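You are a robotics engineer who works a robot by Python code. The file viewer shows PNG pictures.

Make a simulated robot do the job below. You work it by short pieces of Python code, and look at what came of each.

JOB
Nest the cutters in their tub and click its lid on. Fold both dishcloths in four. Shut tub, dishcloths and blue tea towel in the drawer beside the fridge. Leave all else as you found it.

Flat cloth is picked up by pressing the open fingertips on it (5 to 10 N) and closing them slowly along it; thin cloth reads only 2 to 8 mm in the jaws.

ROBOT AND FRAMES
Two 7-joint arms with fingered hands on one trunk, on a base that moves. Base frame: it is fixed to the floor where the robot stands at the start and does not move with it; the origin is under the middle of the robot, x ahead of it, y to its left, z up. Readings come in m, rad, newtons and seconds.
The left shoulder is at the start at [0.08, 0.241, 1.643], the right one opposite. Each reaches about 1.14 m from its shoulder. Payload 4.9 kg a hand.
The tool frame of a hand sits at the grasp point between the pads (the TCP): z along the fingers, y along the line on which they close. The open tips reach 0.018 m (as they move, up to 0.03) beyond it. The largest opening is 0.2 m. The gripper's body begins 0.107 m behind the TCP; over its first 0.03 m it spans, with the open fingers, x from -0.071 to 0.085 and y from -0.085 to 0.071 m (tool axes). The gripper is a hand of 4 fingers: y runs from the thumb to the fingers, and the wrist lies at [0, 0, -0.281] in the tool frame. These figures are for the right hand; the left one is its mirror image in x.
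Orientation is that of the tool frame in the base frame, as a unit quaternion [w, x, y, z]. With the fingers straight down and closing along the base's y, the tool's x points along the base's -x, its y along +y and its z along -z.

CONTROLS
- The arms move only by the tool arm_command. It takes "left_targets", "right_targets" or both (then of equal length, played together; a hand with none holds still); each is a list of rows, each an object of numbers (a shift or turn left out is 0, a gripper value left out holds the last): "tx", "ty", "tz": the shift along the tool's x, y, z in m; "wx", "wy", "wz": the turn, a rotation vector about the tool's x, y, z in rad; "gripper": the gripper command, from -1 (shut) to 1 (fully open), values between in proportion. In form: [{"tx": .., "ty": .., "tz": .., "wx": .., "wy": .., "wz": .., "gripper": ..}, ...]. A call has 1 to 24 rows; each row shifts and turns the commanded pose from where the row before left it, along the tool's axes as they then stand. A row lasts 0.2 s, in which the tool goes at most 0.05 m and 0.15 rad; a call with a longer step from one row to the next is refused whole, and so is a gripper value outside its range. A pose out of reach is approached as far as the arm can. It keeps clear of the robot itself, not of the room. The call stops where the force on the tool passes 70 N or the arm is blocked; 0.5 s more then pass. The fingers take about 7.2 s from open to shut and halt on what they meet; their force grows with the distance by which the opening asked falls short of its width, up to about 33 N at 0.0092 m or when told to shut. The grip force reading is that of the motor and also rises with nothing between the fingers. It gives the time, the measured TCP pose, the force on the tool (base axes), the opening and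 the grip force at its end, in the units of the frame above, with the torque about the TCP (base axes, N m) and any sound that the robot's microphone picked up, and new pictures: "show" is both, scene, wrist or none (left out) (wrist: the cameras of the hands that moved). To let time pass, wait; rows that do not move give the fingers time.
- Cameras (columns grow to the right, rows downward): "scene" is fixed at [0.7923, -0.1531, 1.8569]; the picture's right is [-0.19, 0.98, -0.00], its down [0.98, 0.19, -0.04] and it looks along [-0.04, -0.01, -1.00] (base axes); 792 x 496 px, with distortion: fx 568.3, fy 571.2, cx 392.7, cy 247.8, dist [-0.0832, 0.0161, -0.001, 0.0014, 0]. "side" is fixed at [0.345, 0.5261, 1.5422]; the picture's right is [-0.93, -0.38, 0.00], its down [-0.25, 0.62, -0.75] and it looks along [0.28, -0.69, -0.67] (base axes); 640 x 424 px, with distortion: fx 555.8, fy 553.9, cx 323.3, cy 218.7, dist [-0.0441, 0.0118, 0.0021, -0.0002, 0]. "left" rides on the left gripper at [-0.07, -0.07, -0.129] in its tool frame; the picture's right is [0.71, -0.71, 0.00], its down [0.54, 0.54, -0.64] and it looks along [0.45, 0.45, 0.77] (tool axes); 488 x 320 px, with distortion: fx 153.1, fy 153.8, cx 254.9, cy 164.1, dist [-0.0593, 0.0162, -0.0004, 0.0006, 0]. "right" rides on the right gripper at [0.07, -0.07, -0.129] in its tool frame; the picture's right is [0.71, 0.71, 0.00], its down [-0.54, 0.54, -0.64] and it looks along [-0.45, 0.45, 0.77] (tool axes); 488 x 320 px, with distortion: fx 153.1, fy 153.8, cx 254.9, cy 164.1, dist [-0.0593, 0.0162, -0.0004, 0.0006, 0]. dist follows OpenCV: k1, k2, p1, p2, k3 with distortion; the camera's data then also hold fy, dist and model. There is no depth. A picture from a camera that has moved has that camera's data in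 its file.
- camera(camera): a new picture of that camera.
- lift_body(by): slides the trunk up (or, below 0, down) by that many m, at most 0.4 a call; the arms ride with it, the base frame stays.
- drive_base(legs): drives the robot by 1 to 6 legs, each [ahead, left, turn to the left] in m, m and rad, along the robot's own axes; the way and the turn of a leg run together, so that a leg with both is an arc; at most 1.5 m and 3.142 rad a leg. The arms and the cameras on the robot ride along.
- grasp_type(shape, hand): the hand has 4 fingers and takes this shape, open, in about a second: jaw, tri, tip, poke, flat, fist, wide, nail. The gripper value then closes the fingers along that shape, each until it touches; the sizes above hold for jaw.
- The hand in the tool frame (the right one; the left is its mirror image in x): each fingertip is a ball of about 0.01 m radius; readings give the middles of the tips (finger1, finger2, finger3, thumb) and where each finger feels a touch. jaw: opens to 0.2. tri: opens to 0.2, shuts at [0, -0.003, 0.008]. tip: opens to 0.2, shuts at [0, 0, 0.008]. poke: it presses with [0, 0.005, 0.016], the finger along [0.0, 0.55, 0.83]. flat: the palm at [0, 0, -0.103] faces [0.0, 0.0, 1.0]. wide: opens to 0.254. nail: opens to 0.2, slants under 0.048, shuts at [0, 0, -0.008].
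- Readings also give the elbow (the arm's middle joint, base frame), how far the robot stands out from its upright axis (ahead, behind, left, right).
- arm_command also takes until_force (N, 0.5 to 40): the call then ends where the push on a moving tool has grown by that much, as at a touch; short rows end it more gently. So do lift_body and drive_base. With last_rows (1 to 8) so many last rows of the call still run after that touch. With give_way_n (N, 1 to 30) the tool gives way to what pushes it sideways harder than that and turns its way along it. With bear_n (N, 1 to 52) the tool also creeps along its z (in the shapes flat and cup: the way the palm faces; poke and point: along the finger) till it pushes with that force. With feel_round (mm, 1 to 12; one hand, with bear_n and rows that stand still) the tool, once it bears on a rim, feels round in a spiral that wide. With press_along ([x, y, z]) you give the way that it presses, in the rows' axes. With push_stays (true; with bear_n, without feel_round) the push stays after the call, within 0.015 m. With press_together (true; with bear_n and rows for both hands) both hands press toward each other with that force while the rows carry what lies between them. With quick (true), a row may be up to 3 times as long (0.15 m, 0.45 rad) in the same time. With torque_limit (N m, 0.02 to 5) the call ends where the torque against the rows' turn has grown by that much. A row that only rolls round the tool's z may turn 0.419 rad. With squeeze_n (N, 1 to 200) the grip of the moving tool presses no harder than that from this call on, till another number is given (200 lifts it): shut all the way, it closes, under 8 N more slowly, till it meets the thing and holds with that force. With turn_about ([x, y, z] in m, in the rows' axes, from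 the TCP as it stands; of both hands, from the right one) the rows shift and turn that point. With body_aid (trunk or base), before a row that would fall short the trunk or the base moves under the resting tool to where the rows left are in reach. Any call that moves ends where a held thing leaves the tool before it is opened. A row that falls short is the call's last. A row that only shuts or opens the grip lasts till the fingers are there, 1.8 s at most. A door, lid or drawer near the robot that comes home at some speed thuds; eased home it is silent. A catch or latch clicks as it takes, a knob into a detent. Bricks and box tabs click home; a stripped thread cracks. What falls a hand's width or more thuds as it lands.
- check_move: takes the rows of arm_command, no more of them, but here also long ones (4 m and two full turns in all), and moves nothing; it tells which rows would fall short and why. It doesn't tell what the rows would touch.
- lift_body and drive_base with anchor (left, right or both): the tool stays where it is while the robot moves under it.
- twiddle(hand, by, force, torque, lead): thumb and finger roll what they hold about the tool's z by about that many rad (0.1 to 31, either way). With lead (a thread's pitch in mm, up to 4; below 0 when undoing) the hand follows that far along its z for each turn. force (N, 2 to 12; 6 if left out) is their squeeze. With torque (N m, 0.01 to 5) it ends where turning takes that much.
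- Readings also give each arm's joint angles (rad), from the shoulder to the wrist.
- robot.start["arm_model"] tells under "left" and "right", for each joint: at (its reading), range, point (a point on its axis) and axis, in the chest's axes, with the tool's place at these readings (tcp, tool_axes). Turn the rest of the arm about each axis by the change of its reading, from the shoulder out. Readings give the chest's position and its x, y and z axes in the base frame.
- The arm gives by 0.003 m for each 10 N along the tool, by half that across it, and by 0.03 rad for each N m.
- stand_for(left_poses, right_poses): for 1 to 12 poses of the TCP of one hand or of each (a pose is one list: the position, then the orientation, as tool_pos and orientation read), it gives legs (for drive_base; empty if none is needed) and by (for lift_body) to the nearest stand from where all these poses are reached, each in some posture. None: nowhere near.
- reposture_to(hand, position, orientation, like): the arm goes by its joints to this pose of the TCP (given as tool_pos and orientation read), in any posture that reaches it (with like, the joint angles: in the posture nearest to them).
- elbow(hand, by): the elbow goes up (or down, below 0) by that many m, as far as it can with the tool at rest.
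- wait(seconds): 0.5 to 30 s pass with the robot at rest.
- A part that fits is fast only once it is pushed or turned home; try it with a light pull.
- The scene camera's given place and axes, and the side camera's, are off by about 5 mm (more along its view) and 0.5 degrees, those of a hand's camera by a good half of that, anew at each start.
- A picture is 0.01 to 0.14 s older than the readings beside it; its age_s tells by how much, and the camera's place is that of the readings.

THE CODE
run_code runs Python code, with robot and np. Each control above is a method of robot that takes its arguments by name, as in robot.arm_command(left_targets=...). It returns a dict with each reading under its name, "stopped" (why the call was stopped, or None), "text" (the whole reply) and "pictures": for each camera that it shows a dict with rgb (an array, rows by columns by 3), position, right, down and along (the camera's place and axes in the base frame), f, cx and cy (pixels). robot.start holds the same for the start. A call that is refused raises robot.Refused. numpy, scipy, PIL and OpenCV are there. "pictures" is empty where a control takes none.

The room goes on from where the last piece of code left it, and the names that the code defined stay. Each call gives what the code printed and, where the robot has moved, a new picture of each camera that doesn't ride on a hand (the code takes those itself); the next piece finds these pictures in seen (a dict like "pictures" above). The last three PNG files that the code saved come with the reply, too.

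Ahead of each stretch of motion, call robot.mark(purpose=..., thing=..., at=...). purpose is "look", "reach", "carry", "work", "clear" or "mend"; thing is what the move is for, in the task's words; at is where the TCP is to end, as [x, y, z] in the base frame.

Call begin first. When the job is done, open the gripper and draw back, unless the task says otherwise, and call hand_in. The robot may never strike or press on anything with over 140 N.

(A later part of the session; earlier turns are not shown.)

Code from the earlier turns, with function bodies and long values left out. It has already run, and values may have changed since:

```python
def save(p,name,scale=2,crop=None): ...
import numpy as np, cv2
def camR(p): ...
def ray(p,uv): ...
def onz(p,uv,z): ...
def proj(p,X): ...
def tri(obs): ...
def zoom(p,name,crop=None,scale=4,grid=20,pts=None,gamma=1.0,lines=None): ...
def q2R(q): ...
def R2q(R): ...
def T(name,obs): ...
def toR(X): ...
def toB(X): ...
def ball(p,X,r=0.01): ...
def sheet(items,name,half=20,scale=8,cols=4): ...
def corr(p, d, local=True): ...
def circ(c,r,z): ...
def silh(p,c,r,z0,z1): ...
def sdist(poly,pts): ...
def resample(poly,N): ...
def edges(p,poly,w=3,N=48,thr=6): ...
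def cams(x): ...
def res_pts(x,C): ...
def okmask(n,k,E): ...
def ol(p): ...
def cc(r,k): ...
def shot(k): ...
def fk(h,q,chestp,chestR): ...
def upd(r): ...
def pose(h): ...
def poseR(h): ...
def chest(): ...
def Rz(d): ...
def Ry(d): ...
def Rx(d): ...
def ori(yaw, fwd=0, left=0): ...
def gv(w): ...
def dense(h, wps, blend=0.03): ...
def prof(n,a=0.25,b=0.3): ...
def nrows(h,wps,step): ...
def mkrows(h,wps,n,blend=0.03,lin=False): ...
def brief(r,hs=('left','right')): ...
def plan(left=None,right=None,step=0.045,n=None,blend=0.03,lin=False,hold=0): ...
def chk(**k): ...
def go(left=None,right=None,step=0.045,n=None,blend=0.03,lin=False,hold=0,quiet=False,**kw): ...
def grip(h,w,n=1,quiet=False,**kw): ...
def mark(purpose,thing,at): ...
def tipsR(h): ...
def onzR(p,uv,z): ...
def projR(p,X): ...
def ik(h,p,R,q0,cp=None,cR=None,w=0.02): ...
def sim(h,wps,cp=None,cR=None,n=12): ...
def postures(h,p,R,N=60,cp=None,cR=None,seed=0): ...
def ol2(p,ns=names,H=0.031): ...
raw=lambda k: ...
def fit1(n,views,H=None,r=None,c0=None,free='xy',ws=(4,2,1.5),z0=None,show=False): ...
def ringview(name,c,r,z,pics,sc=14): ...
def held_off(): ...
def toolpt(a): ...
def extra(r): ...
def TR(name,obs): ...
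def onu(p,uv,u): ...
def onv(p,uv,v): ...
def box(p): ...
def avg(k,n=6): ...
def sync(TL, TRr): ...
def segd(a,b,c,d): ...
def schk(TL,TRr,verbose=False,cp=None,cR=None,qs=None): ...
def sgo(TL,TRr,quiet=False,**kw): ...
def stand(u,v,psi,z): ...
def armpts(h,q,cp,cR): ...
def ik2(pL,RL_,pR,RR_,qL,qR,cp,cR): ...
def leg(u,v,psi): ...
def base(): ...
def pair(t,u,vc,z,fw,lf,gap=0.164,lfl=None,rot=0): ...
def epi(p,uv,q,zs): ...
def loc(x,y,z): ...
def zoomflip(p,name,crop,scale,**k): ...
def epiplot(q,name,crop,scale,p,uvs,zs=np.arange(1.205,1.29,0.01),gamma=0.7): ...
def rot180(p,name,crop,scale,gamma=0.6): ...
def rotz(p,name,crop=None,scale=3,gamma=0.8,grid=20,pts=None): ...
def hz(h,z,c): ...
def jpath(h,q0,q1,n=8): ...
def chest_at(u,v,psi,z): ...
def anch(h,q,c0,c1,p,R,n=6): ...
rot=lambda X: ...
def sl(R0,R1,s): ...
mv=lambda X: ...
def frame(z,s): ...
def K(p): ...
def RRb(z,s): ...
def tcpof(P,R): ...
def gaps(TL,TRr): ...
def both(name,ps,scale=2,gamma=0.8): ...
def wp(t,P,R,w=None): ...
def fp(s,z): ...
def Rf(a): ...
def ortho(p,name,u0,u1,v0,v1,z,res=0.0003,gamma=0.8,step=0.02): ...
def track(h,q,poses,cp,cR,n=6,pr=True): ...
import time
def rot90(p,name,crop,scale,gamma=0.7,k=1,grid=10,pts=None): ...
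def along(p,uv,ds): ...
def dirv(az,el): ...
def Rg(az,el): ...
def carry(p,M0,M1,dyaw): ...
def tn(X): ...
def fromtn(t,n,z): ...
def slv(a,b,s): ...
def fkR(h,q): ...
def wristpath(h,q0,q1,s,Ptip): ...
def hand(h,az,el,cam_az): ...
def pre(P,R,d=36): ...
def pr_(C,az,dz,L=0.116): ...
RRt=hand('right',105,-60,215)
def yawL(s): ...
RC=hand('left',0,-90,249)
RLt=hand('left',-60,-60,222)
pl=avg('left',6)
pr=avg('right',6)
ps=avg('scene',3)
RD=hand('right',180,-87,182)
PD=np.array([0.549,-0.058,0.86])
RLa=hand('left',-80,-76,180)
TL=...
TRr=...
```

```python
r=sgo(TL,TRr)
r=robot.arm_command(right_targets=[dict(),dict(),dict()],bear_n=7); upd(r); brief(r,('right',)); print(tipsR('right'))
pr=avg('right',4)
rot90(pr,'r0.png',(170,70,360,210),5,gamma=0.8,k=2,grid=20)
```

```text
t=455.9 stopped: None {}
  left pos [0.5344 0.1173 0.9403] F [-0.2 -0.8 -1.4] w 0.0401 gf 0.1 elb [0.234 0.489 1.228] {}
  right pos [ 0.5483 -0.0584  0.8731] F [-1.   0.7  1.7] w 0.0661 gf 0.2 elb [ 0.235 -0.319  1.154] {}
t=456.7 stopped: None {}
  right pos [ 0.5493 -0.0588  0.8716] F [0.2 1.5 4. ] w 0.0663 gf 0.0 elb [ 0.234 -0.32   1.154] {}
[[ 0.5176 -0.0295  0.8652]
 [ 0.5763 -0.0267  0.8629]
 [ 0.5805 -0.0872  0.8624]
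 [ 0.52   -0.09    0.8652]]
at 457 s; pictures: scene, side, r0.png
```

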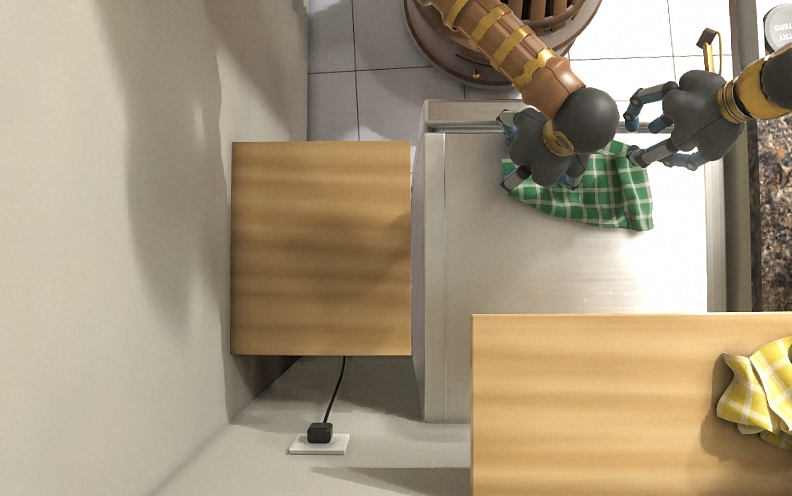

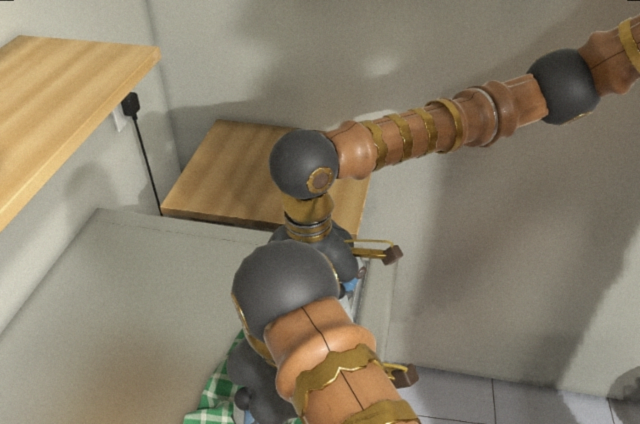

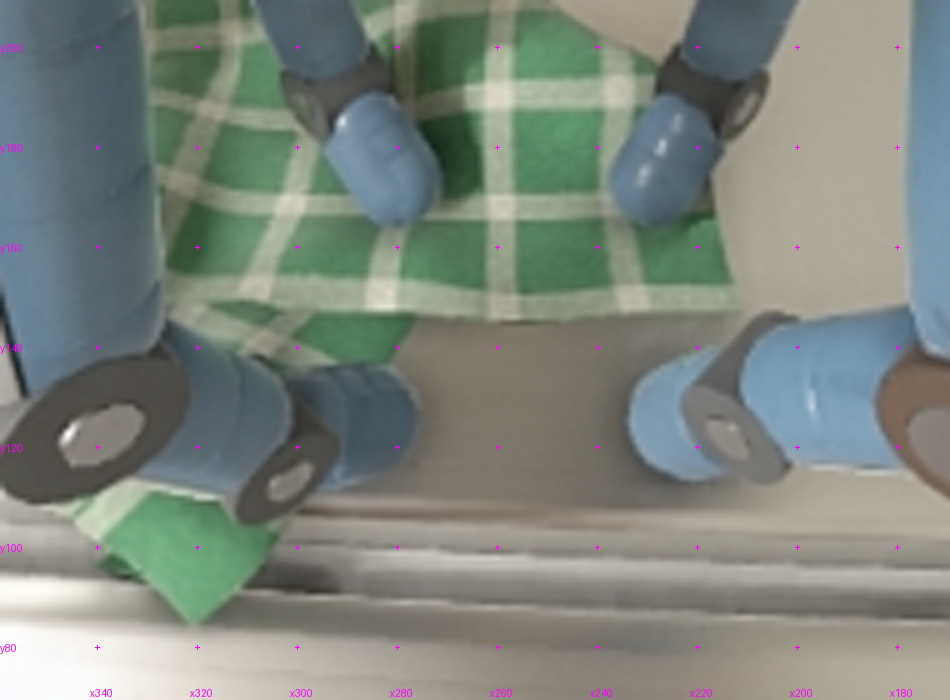

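```python
r=robot.arm_command(right_targets=[dict(gripper=-1),dict(),dict()],bear_n=7,squeeze_n=25); upd(r); brief(r,('right',)); print(tipsR('right'))
pr=avg('right',4)
rot90(pr,'r0.png',(170,70,360,210),4,gamma=0.8,k=2,grid=20)
p0,R0=poseR('right')
TRr=[(4,p0+[0,-0.003,0.03],R0,None)]
r=sgo(None,TRr)
pr=avg('right',6); pl=avg('left',6)
rot90(pr,'r.png',(170,50,360,210),5,gamma=0.8,k=2,grid=20)
rot90(pl,'l.png',(110,60,330,220),5,gamma=0.8,k=2,grid=20)
```

```text
t=459.8 stopped: None {}
  right pos [ 0.5494 -0.0597  0.8728] F [ 0.5 -1.7  9. ] w 0.0 gf 25.3 elb [ 0.236 -0.32   1.154] {}
[[ 0.5444 -0.0547  0.8614]
 [ 0.557  -0.0511  0.8662]
 [ 0.554  -0.0643  0.8605]
 [ 0.5419 -0.0667  0.8634]]
t=464.3 stopped: None {}
  right pos [ 0.5482 -0.0622  0.8998] F [-0.2  0.2 -1.9] w 0.0 gf 2.9 elb [ 0.238 -0.325  1.158] {}
at 464 s; pictures: scene, side, r0.png, r.png, l.png
```

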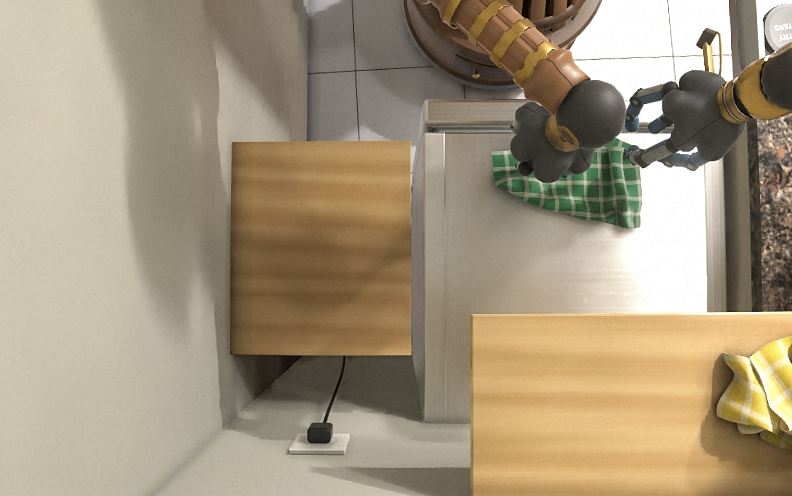

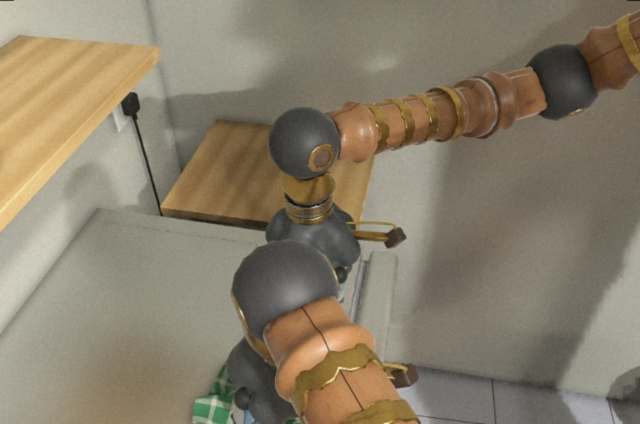

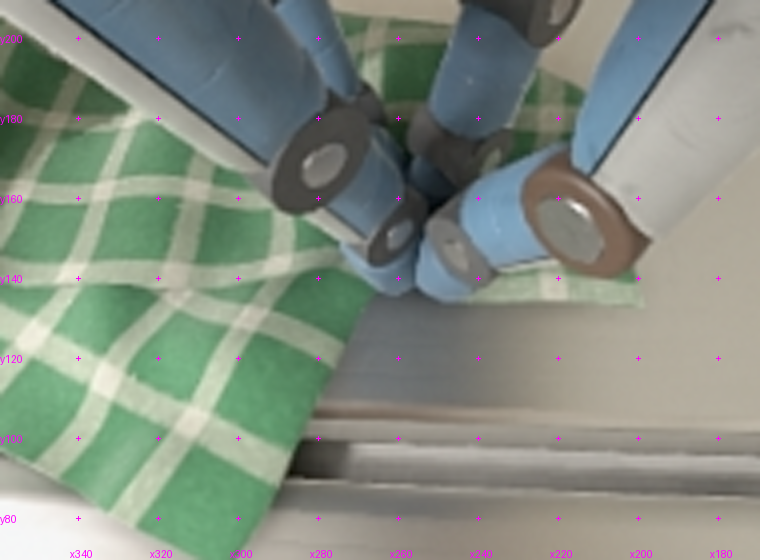

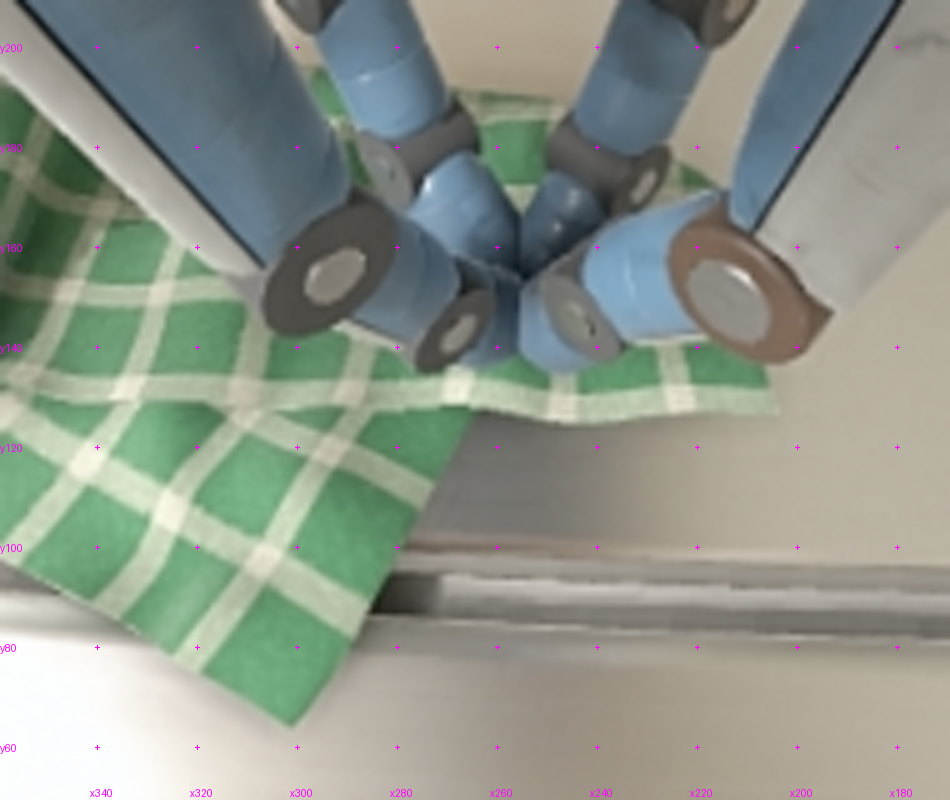

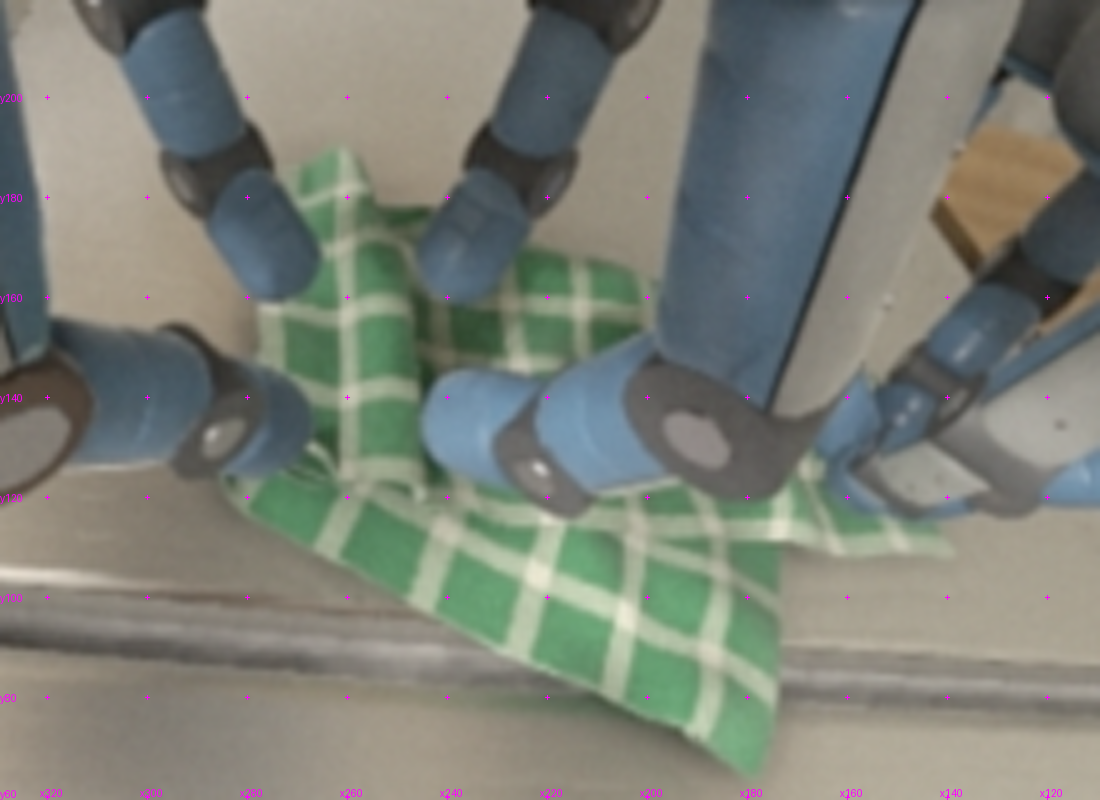

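```python
ps=avg('scene',6); pl=avg('left',10); pr=avg('right',10)
zoom(ps,'s.png',(580,115,670,235),8,grid=10,gamma=0.8)
rot90(pl,'l.png',(215,95,300,195),10,gamma=0.8,k=2,grid=10)
rot90(pr,'r.png',(330,90,450,200),9,gamma=0.8,k=2,grid=10)
```

```text
at 464 s; pictures: s.png, l.png, r.png
```

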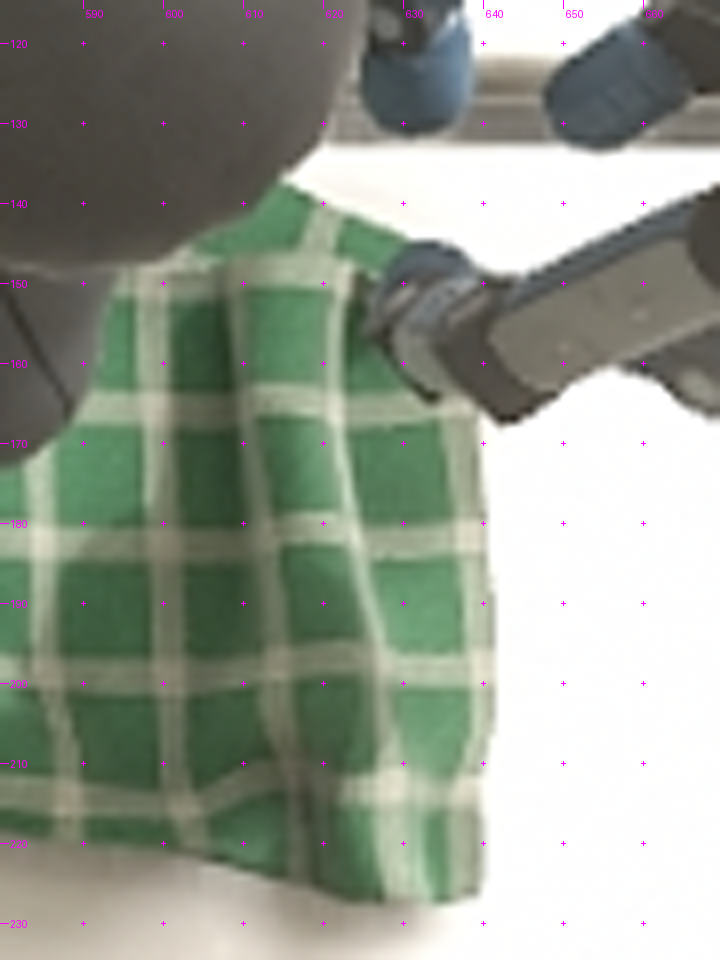

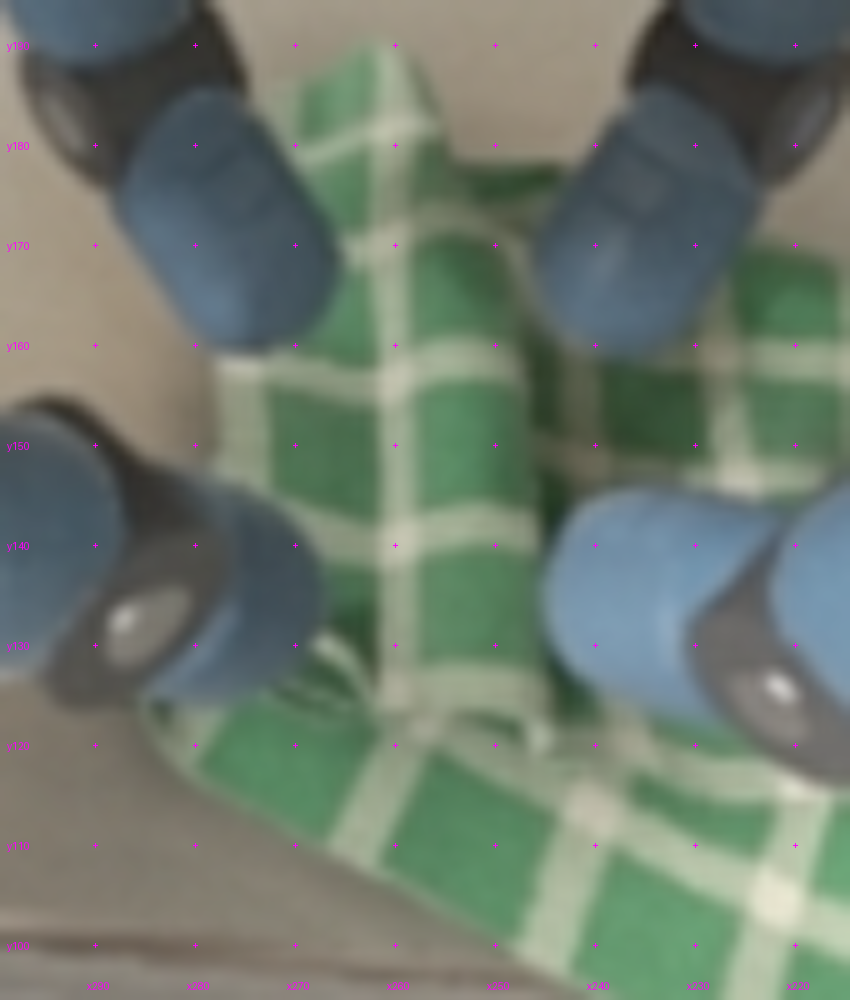

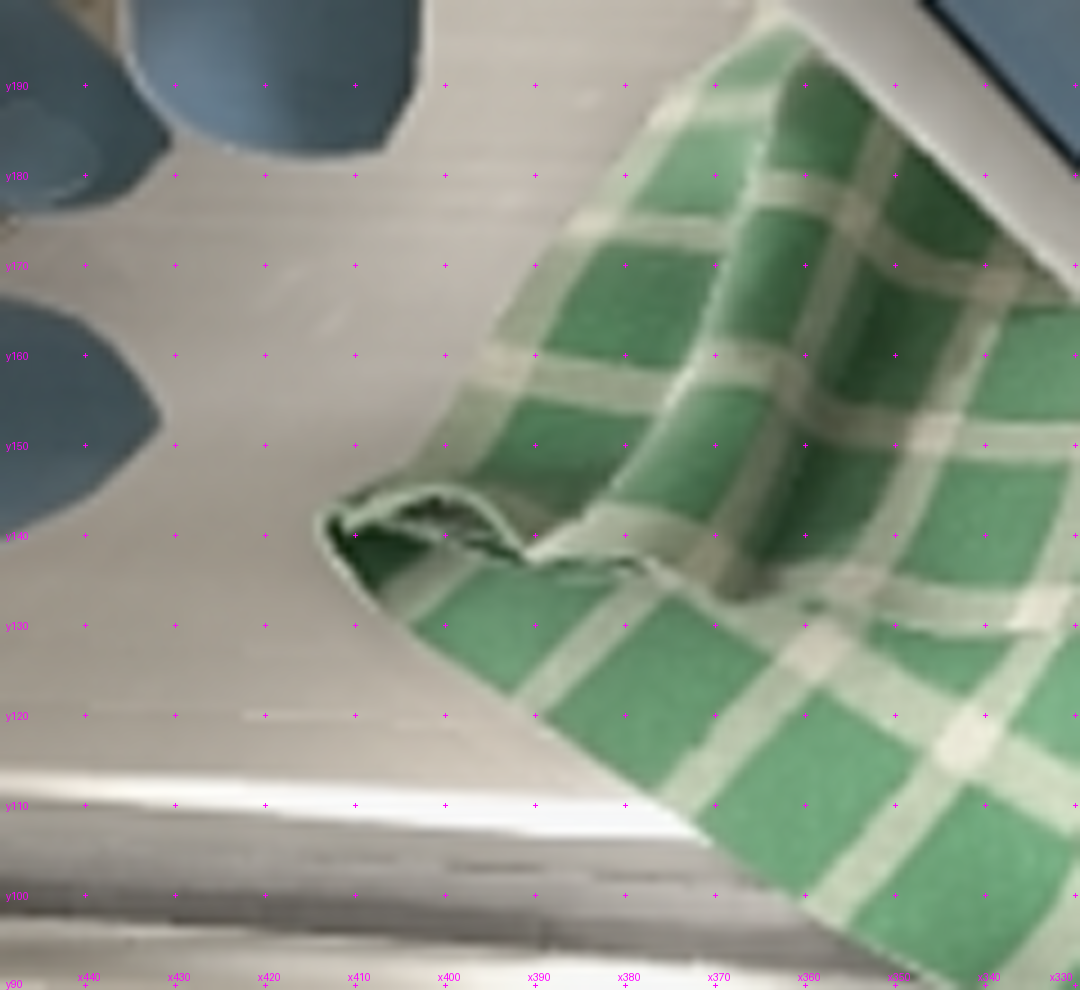

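```python
TR('r1c0',[(pl,(260,125.5)),(pr,(382,141)),(ps,(622,149))])
TR('r1c1',[(pl,(260,140.5)),(pr,(372,159)),(ps,(621.5,165))])
TR('r1c2',[(pl,(260,157)),(pr,(365.5,176)),(ps,(622.5,180.5))])
TR('r2c0',[(pr,(369,137)),(ps,(609,148.5))])
TR('r2c1',[(pr,(362,158)),(ps,(610,165))])
TR('r3c0',[(pr,(354,134)),(ps,(598,149))])
TR('r3c1',[(pr,(345,151.5)),(ps,(599,166))])
TR('r0c1',[(pr,(394,158.5)),(ps,(637,166))])
TR('Aarch',[(pl,(267,130)),(pr,(401,145))])
TR('Bloop',[(pl,(285,124)),(pr,(414,141))])
TR('M',[(pl,(261,190)),(ps,(630,226))])
print(onzR(ps,(492,152),0.852))
```

```text
r1c0 [0.5399 0.104  0.8635] [array([-0.3, -0.3]), array([ 2.8, -0.7]), array([-1. ,  1.3])]
r1c1 [0.5676 0.104  0.8624] [array([-0.6,  0.3]), array([ 1.7, -1.2]), array([-0.4,  1. ])]
r1c2 [0.5959 0.1049 0.8668] [array([-1. , -0.5]), array([ 1. , -0.5]), array([0.5, 1. ])]
r2c0 [0.5369 0.0823 0.8623] [array([ 0.5, -0.1]), array([-0.3,  0.2])]
r2c1 [0.5663 0.083  0.8663] [array([-0.6,  0.1]), array([ 0.4, -0.2])]
r3c0 [0.5365 0.0646 0.8569] [array([ 0.2, -0. ]), array([-0.1,  0.1])]
r3c1 [0.566  0.0675 0.8512] [array([ 0.3, -0. ]), array([-0.2,  0.1])]
r0c1 [0.5673 0.1332 0.8629] [array([-0.5,  0.1]), array([ 0.3, -0.2])]
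Aarch [0.5396 0.1169 0.8748] [array([-0.,  0.]), array([ 0., -0.])]
Bloop [0.5351 0.1398 0.8655] [array([-0.2,  1.9]), array([ 0.3, -2.1])]
M [0.675  0.1125 0.8742] [array([0.1, 0.1]), array([-0.1, -0. ])]
[ 0.5412 -0.1251  0.852 ]
at 464 s; pictures: none, as the robot has not moved
```

```python
PM=np.array([0.672,0.123,0.864])
RM_=hand('left',0,-88,180)
RRw=ori(-45,0,55)
mark('reach','green dishcloth',[PM[0],PM[1],0.875])
TL=[wp(5,np.array([0.61,0.12,0.935]),sl(RLa,RM_,0.5),0.044),wp(10,np.array([PM[0],PM[1],0.905]),RM_,0.046)]
TRr=[wp(5,np.array([0.555,-0.12,0.94]),sl(RD,RRw,0.45),0.02),wp(10,np.array([0.57,-0.19,0.965]),RRw,0.04)]
schk(TL,TRr,False)
r=sgo(TL,TRr)
pl=avg('left',8); pr=avg('right',6)
rot90(pl,'l.png',(190,70,330,200),8,gamma=0.8,k=2,grid=10,pts=[projR(pl,np.array([0.675,0.1125,0.8742])),projR(pl,PM)])
```

```text
left 10 max step 0.02 0.033
right 10 max step 0.021 0.138
min hand gap 0.199
['every row is in reach']
t=467.5 stopped: None {}
  left pos [0.6716 0.1214 0.9152] F [-0.8 -2.5 -0.2] w 0.0454 gf 0.1 elb [0.33  0.362 1.286] {}
  right pos [ 0.5704 -0.1985  0.9724] F [-0.  -0.6  1.9] w 0.041 gf 0.1 elb [ 0.151 -0.398  1.126] {}
at 468 s; pictures: scene, side, l.png
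```

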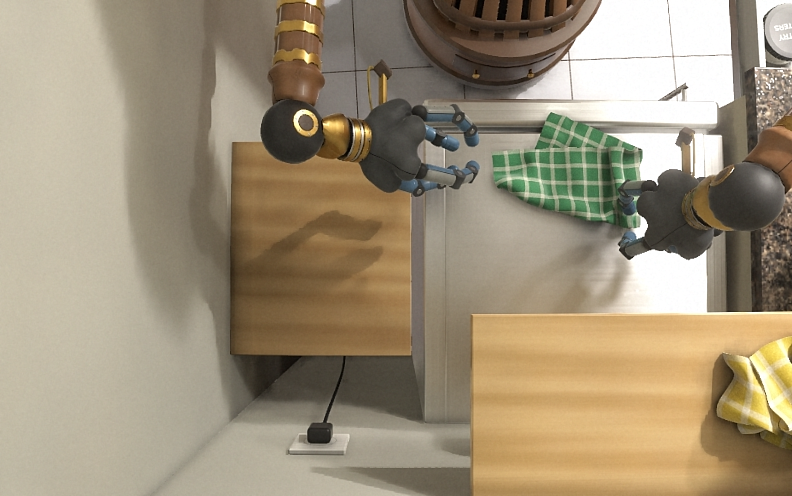

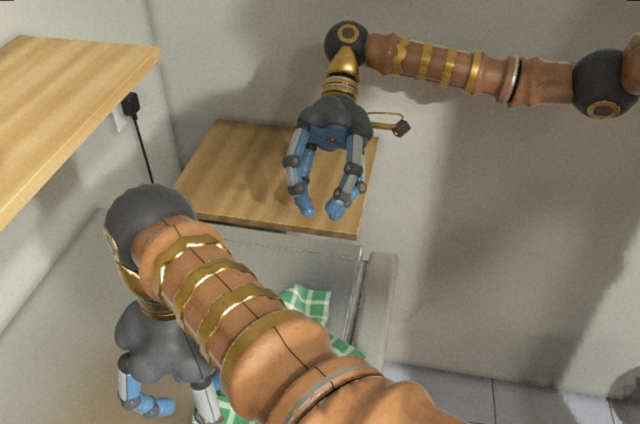

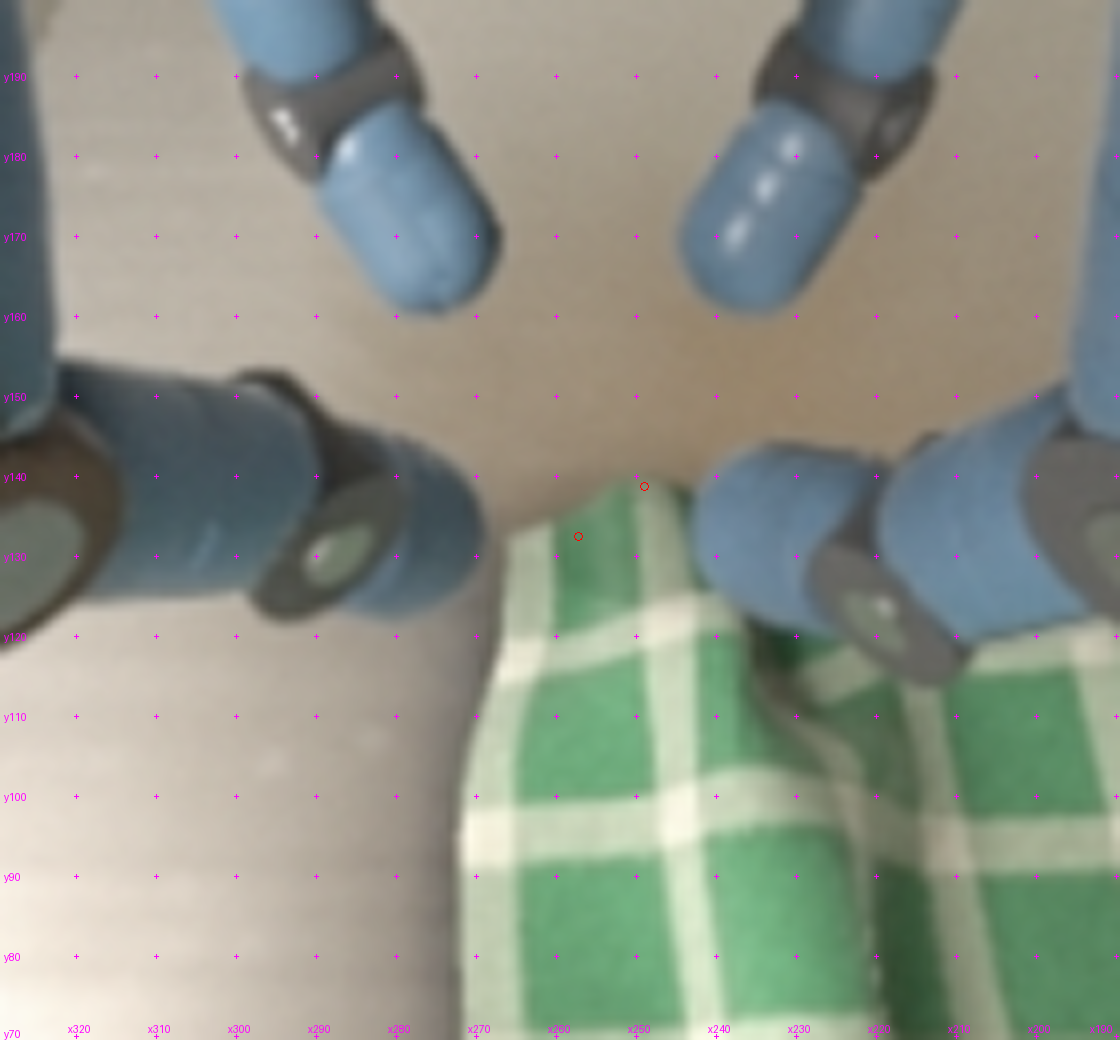

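```python
TR('r0c4',[(pl,(265,117.5)),(ps,(638,213))])
TR('r1c4',[(pl,(246,122.5)),(ps,(629,213))])
TR('r0 far',[(pl,(263,133.5)),(ps,(637.5,226))])
TR('r1 far',[(pl,(247,139.5)),(ps,(630,227))])
PM=np.array([0.674,0.118,0.8625])
r=sgo([(5,np.array([PM[0],PM[1],0.8725]),RM_,0.046)],None); print(tipsR('left'))
r=robot.arm_command(left_targets=[dict(gripper=-1)],squeeze_n=22); upd(r); brief(r,('left',)); print(tipsR('left'))
r=sgo([wp(5,PM+[-0.006,-0.01,0.055],RM_)],None)
pl=avg('left',6)
rot90(pl,'l.png',(170,40,340,200),5,gamma=0.8,k=2,grid=20)
```

```text
r0c4 [0.6515 0.1323 0.8638] [array([-0.2, -0.1]), array([0.1, 0.1])]
r1c4 [0.6522 0.1103 0.876 ] [array([0.3, 0.3]), array([-0.2, -0.1])]
r0 far [0.6742 0.1308 0.8632] [array([0.1, 0.1]), array([-0.1, -0. ])]
r1 far [0.6762 0.111  0.8754] [array([0.8, 0.6]), array([-0.6, -0.4])]
t=468.8 stopped: None {}
  left pos [0.6739 0.1184 0.8728] F [ 1.4 -0.6  1.5] w 0.0454 gf 0.0 elb [0.327 0.342 1.272] {}
[[0.6509 0.0967 0.865 ]
 [0.6981 0.0955 0.8659]
 [0.6975 0.1416 0.8659]
 [0.652  0.1409 0.8641]]
t=471.2 stopped: None {}
  left pos [0.6743 0.1194 0.8755] F [ 1.3 -0.9  6.1] w 0.0008 gf 21.8 elb [0.327 0.343 1.273] {}
[[0.667  0.1102 0.8661]
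 [0.6796 0.1119 0.8677]
 [0.6791 0.1238 0.8659]
 [0.666  0.128  0.8662]]
t=472.7 stopped: None {}
  left pos [0.6668 0.1076 0.9262] F [-0.  -0.6 -1.1] w 0.0009 gf 21.8 elb [0.332 0.363 1.292] {}
at 473 s; pictures: scene, side, l.png
```

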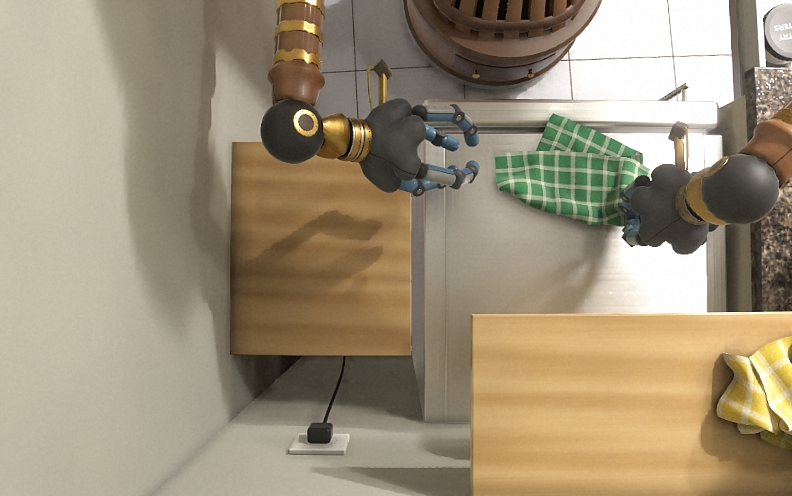

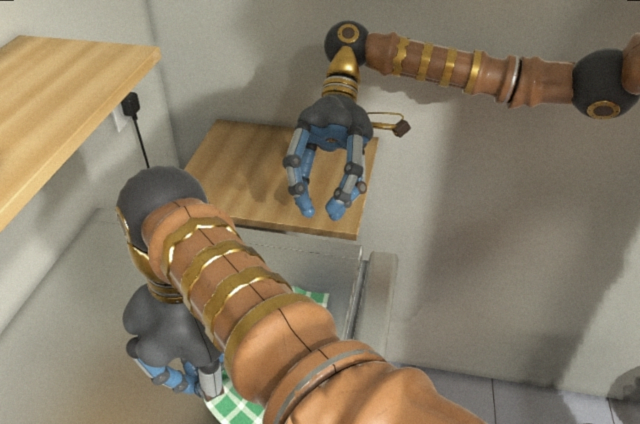

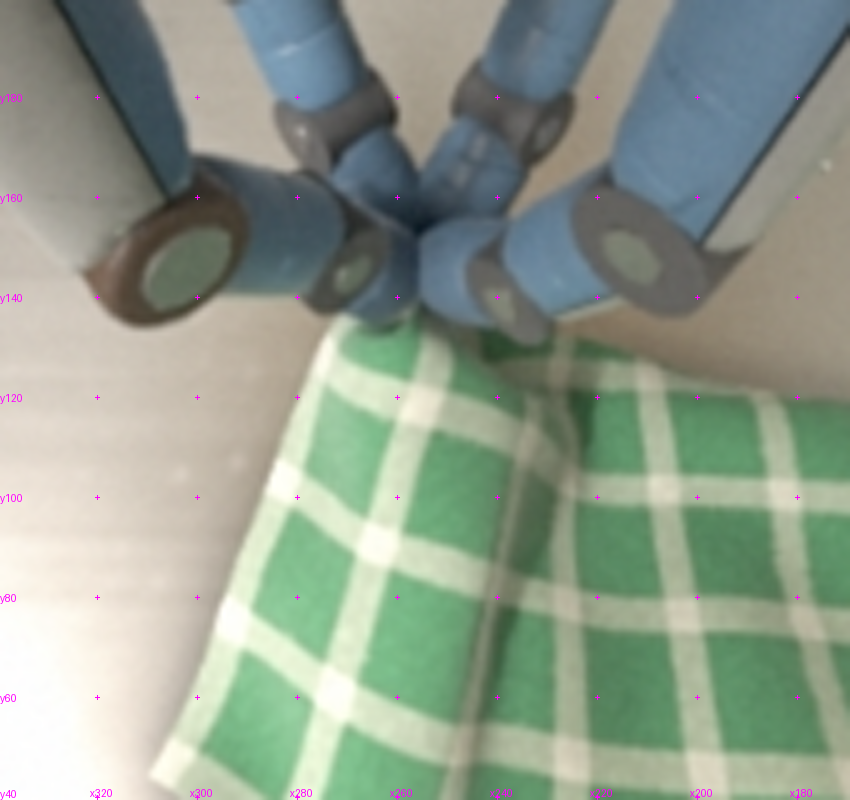

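```python
mark('work','green dishcloth',[0.60,0.03,1.26])
RLh=hand('left',-60,-58,180)
RRw=ori(-45,0,72)
TL=[wp(5,np.array([0.645,0.075,1.02]),sl(RM_,RLh,0.3)),wp(10,np.array([0.615,0.045,1.16]),sl(RM_,RLh,0.75)),wp(15,np.array([0.60,0.035,1.25]),RLh)]
TRr=[wp(15,np.array([0.585,-0.16,0.985]),RRw,0.05)]
schk(TL,TRr,True)
```

```text
left 15 max step 0.032 0.055
right 15 max step 0.004 0.03
min hand gap 0.334
['every row is in reach']
1  [0.67 0.11 0.93] [ 0.3  1.1 -1.5  1.1  1.1 -1.4 -0. ] 0.00 el [0.34 0.36 1.29] | [ 0.57 -0.2   0.97] [ 0.8  0.6 -0.8  1.2  1.4 -1.7 -0.7] 0.00 el [ 0.16 -0.4   1.13] | 0.55
2  [0.66 0.1  0.95] [ 0.3  1.1 -1.5  1.1  1.1 -1.4  0. ] 0.00 el [0.33 0.37 1.3 ] | [ 0.57 -0.2   0.97] [ 0.8  0.6 -0.8  1.2  1.4 -1.7 -0.7] 0.00 el [ 0.16 -0.4   1.13] | 0.55
3  [0.66 0.09 0.98] [ 0.4  1.1 -1.5  1.2  1.1 -1.4  0.1] 0.00 el [0.33 0.39 1.3 ] | [ 0.57 -0.2   0.97] [ 0.8  0.6 -0.8  1.2  1.4 -1.7 -0.7] 0.00 el [ 0.16 -0.4   1.13] | 0.56
4  [0.65 0.08 1.  ] [ 0.4  1.2 -1.5  1.3  1.1 -1.4  0.1] 0.00 el [0.33 0.4  1.3 ] | [ 0.57 -0.19  0.98] [ 0.8  0.6 -0.8  1.2  1.5 -1.7 -0.7] 0.00 el [ 0.16 -0.39  1.13] | 0.57
5  [0.64 0.08 1.03] [ 0.4  1.2 -1.4  1.4  1.2 -1.4  0.1] 0.00 el [0.33 0.42 1.31] | [ 0.57 -0.19  0.98] [ 0.8  0.6 -0.8  1.2  1.5 -1.6 -0.8] 0.00 el [ 0.16 -0.39  1.13] | 0.58
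6  [0.64 0.07 1.06] [ 0.5  1.2 -1.4  1.5  1.2 -1.4  0.2] 0.00 el [0.32 0.43 1.31] | [ 0.58 -0.19  0.98] [ 0.8  0.6 -0.8  1.2  1.5 -1.6 -0.8] 0.00 el [ 0.16 -0.39  1.13] | 0.60
7  [0.63 0.06 1.09] [ 0.5  1.2 -1.4  1.5  1.2 -1.4  0.2] 0.00 el [0.32 0.44 1.31] | [ 0.58 -0.19  0.98] [ 0.8  0.6 -0.8  1.2  1.5 -1.6 -0.8] 0.00 el [ 0.17 -0.39  1.13] | 0.61
8  [0.62 0.06 1.12] [ 0.5  1.2 -1.4  1.6  1.2 -1.4  0.2] 0.00 el [0.31 0.45 1.32] | [ 0.58 -0.18  0.98] [ 0.8  0.6 -0.8  1.1  1.5 -1.6 -0.8] 0.00 el [ 0.17 -0.39  1.13] | 0.63
9  [0.62 0.05 1.15] [ 0.5  1.2 -1.3  1.7  1.2 -1.4  0.3] 0.00 el [0.31 0.46 1.32] | [ 0.58 -0.18  0.98] [ 0.8  0.6 -0.8  1.1  1.6 -1.6 -0.8] 0.00 el [ 0.17 -0.39  1.13] | 0.65
10  [0.61 0.05 1.17] [ 0.6  1.2 -1.3  1.7  1.2 -1.4  0.3] 0.00 el [0.31 0.47 1.32] | [ 0.58 -0.18  0.98] [ 0.8  0.6 -0.8  1.1  1.6 -1.6 -0.8] 0.00 el [ 0.17 -0.39  1.13] | 0.66
11  [0.61 0.05 1.19] [ 0.6  1.2 -1.3  1.7  1.2 -1.4  0.3] 0.00 el [0.31 0.47 1.33] | [ 0.58 -0.18  0.99] [ 0.8  0.6 -0.8  1.1  1.6 -1.6 -0.8] 0.00 el [ 0.17 -0.38  1.13] | 0.68
12  [0.6  0.04 1.22] [ 0.6  1.2 -1.3  1.8  1.2 -1.4  0.3] 0.00 el [0.31 0.48 1.33] | [ 0.58 -0.17  0.99] [ 0.8  0.6 -0.8  1.1  1.6 -1.6 -0.8] 0.00 el [ 0.18 -0.38  1.13] | 0.69
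13  [0.6  0.04 1.24] [ 0.6  1.2 -1.2  1.8  1.3 -1.4  0.3] 0.00 el [0.31 0.48 1.33] | [ 0.58 -0.17  0.99] [ 0.7  0.6 -0.8  1.   1.6 -1.6 -0.9] 0.00 el [ 0.18 -0.38  1.13] | 0.70
14  [0.6  0.04 1.25] [ 0.6  1.2 -1.2  1.8  1.3 -1.4  0.3] 0.00 el [0.31 0.48 1.34] | [ 0.58 -0.17  0.99] [ 0.7  0.6 -0.7  1.   1.7 -1.6 -0.9] 0.00 el [ 0.18 -0.38  1.13] | 0.71
15  [0.6  0.04 1.26] [ 0.6  1.2 -1.2  1.8  1.3 -1.4  0.4] 0.00 el [0.31 0.48 1.34] | [ 0.58 -0.17  0.99] [ 0.7  0.6 -0.7  1.   1.7 -1.6 -0.9] 0.00 el [ 0.18 -0.38  1.13] | 0.71
at 473 s; pictures: scene, side
```

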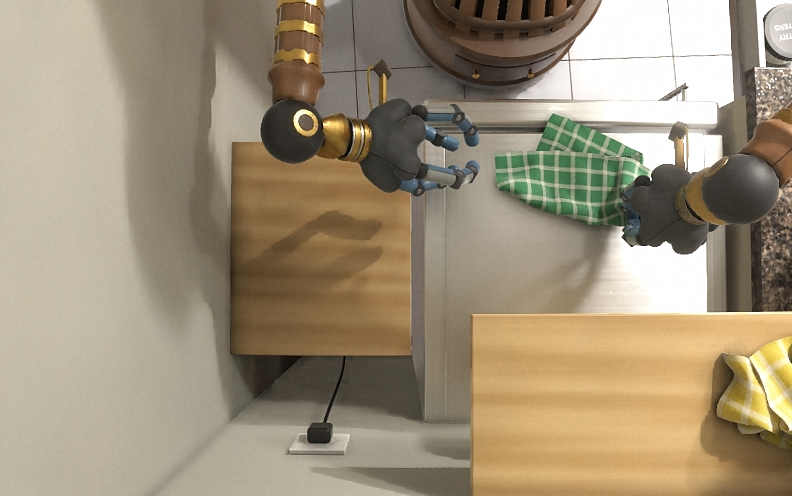

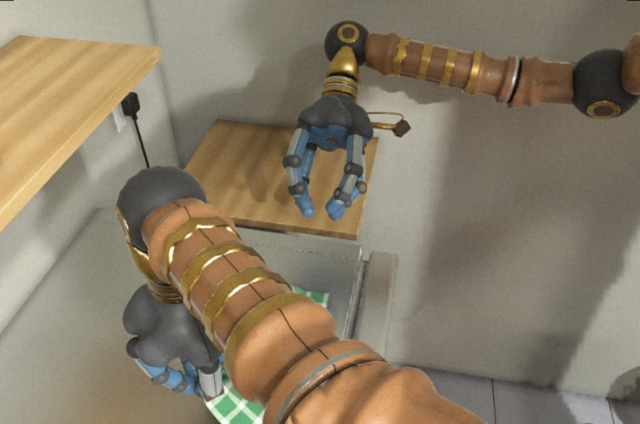

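```python
r=sgo(TL,TRr)
time.sleep(1.2)
ps=avg('scene',6); pd=avg('side',6); pr=avg('right',8); pl=avg('left',6)
zoom(ps,'s.png',(520,60,740,240),5,grid=20,gamma=0.75)
zoom(pd,'d.png',(180,130,400,400),4,grid=20,gamma=0.85)
rot90(pr,'r.png',(200,50,440,190),5,gamma=0.7,k=1,grid=20)
```

```text
t=476.1 stopped: None {}
  left pos [0.5987 0.0408 1.2596] F [ 0.1 -0.5 -0.2] w 0.0009 gf 22.2 elb [0.302 0.486 1.338] {}
  right pos [ 0.5853 -0.1694  0.9877] F [-1.  -1.5  2.9] w 0.0509 gf 0.0 elb [ 0.173 -0.381  1.132] {}
at 478 s; pictures: scene, side, s.png, d.png, r.png
```

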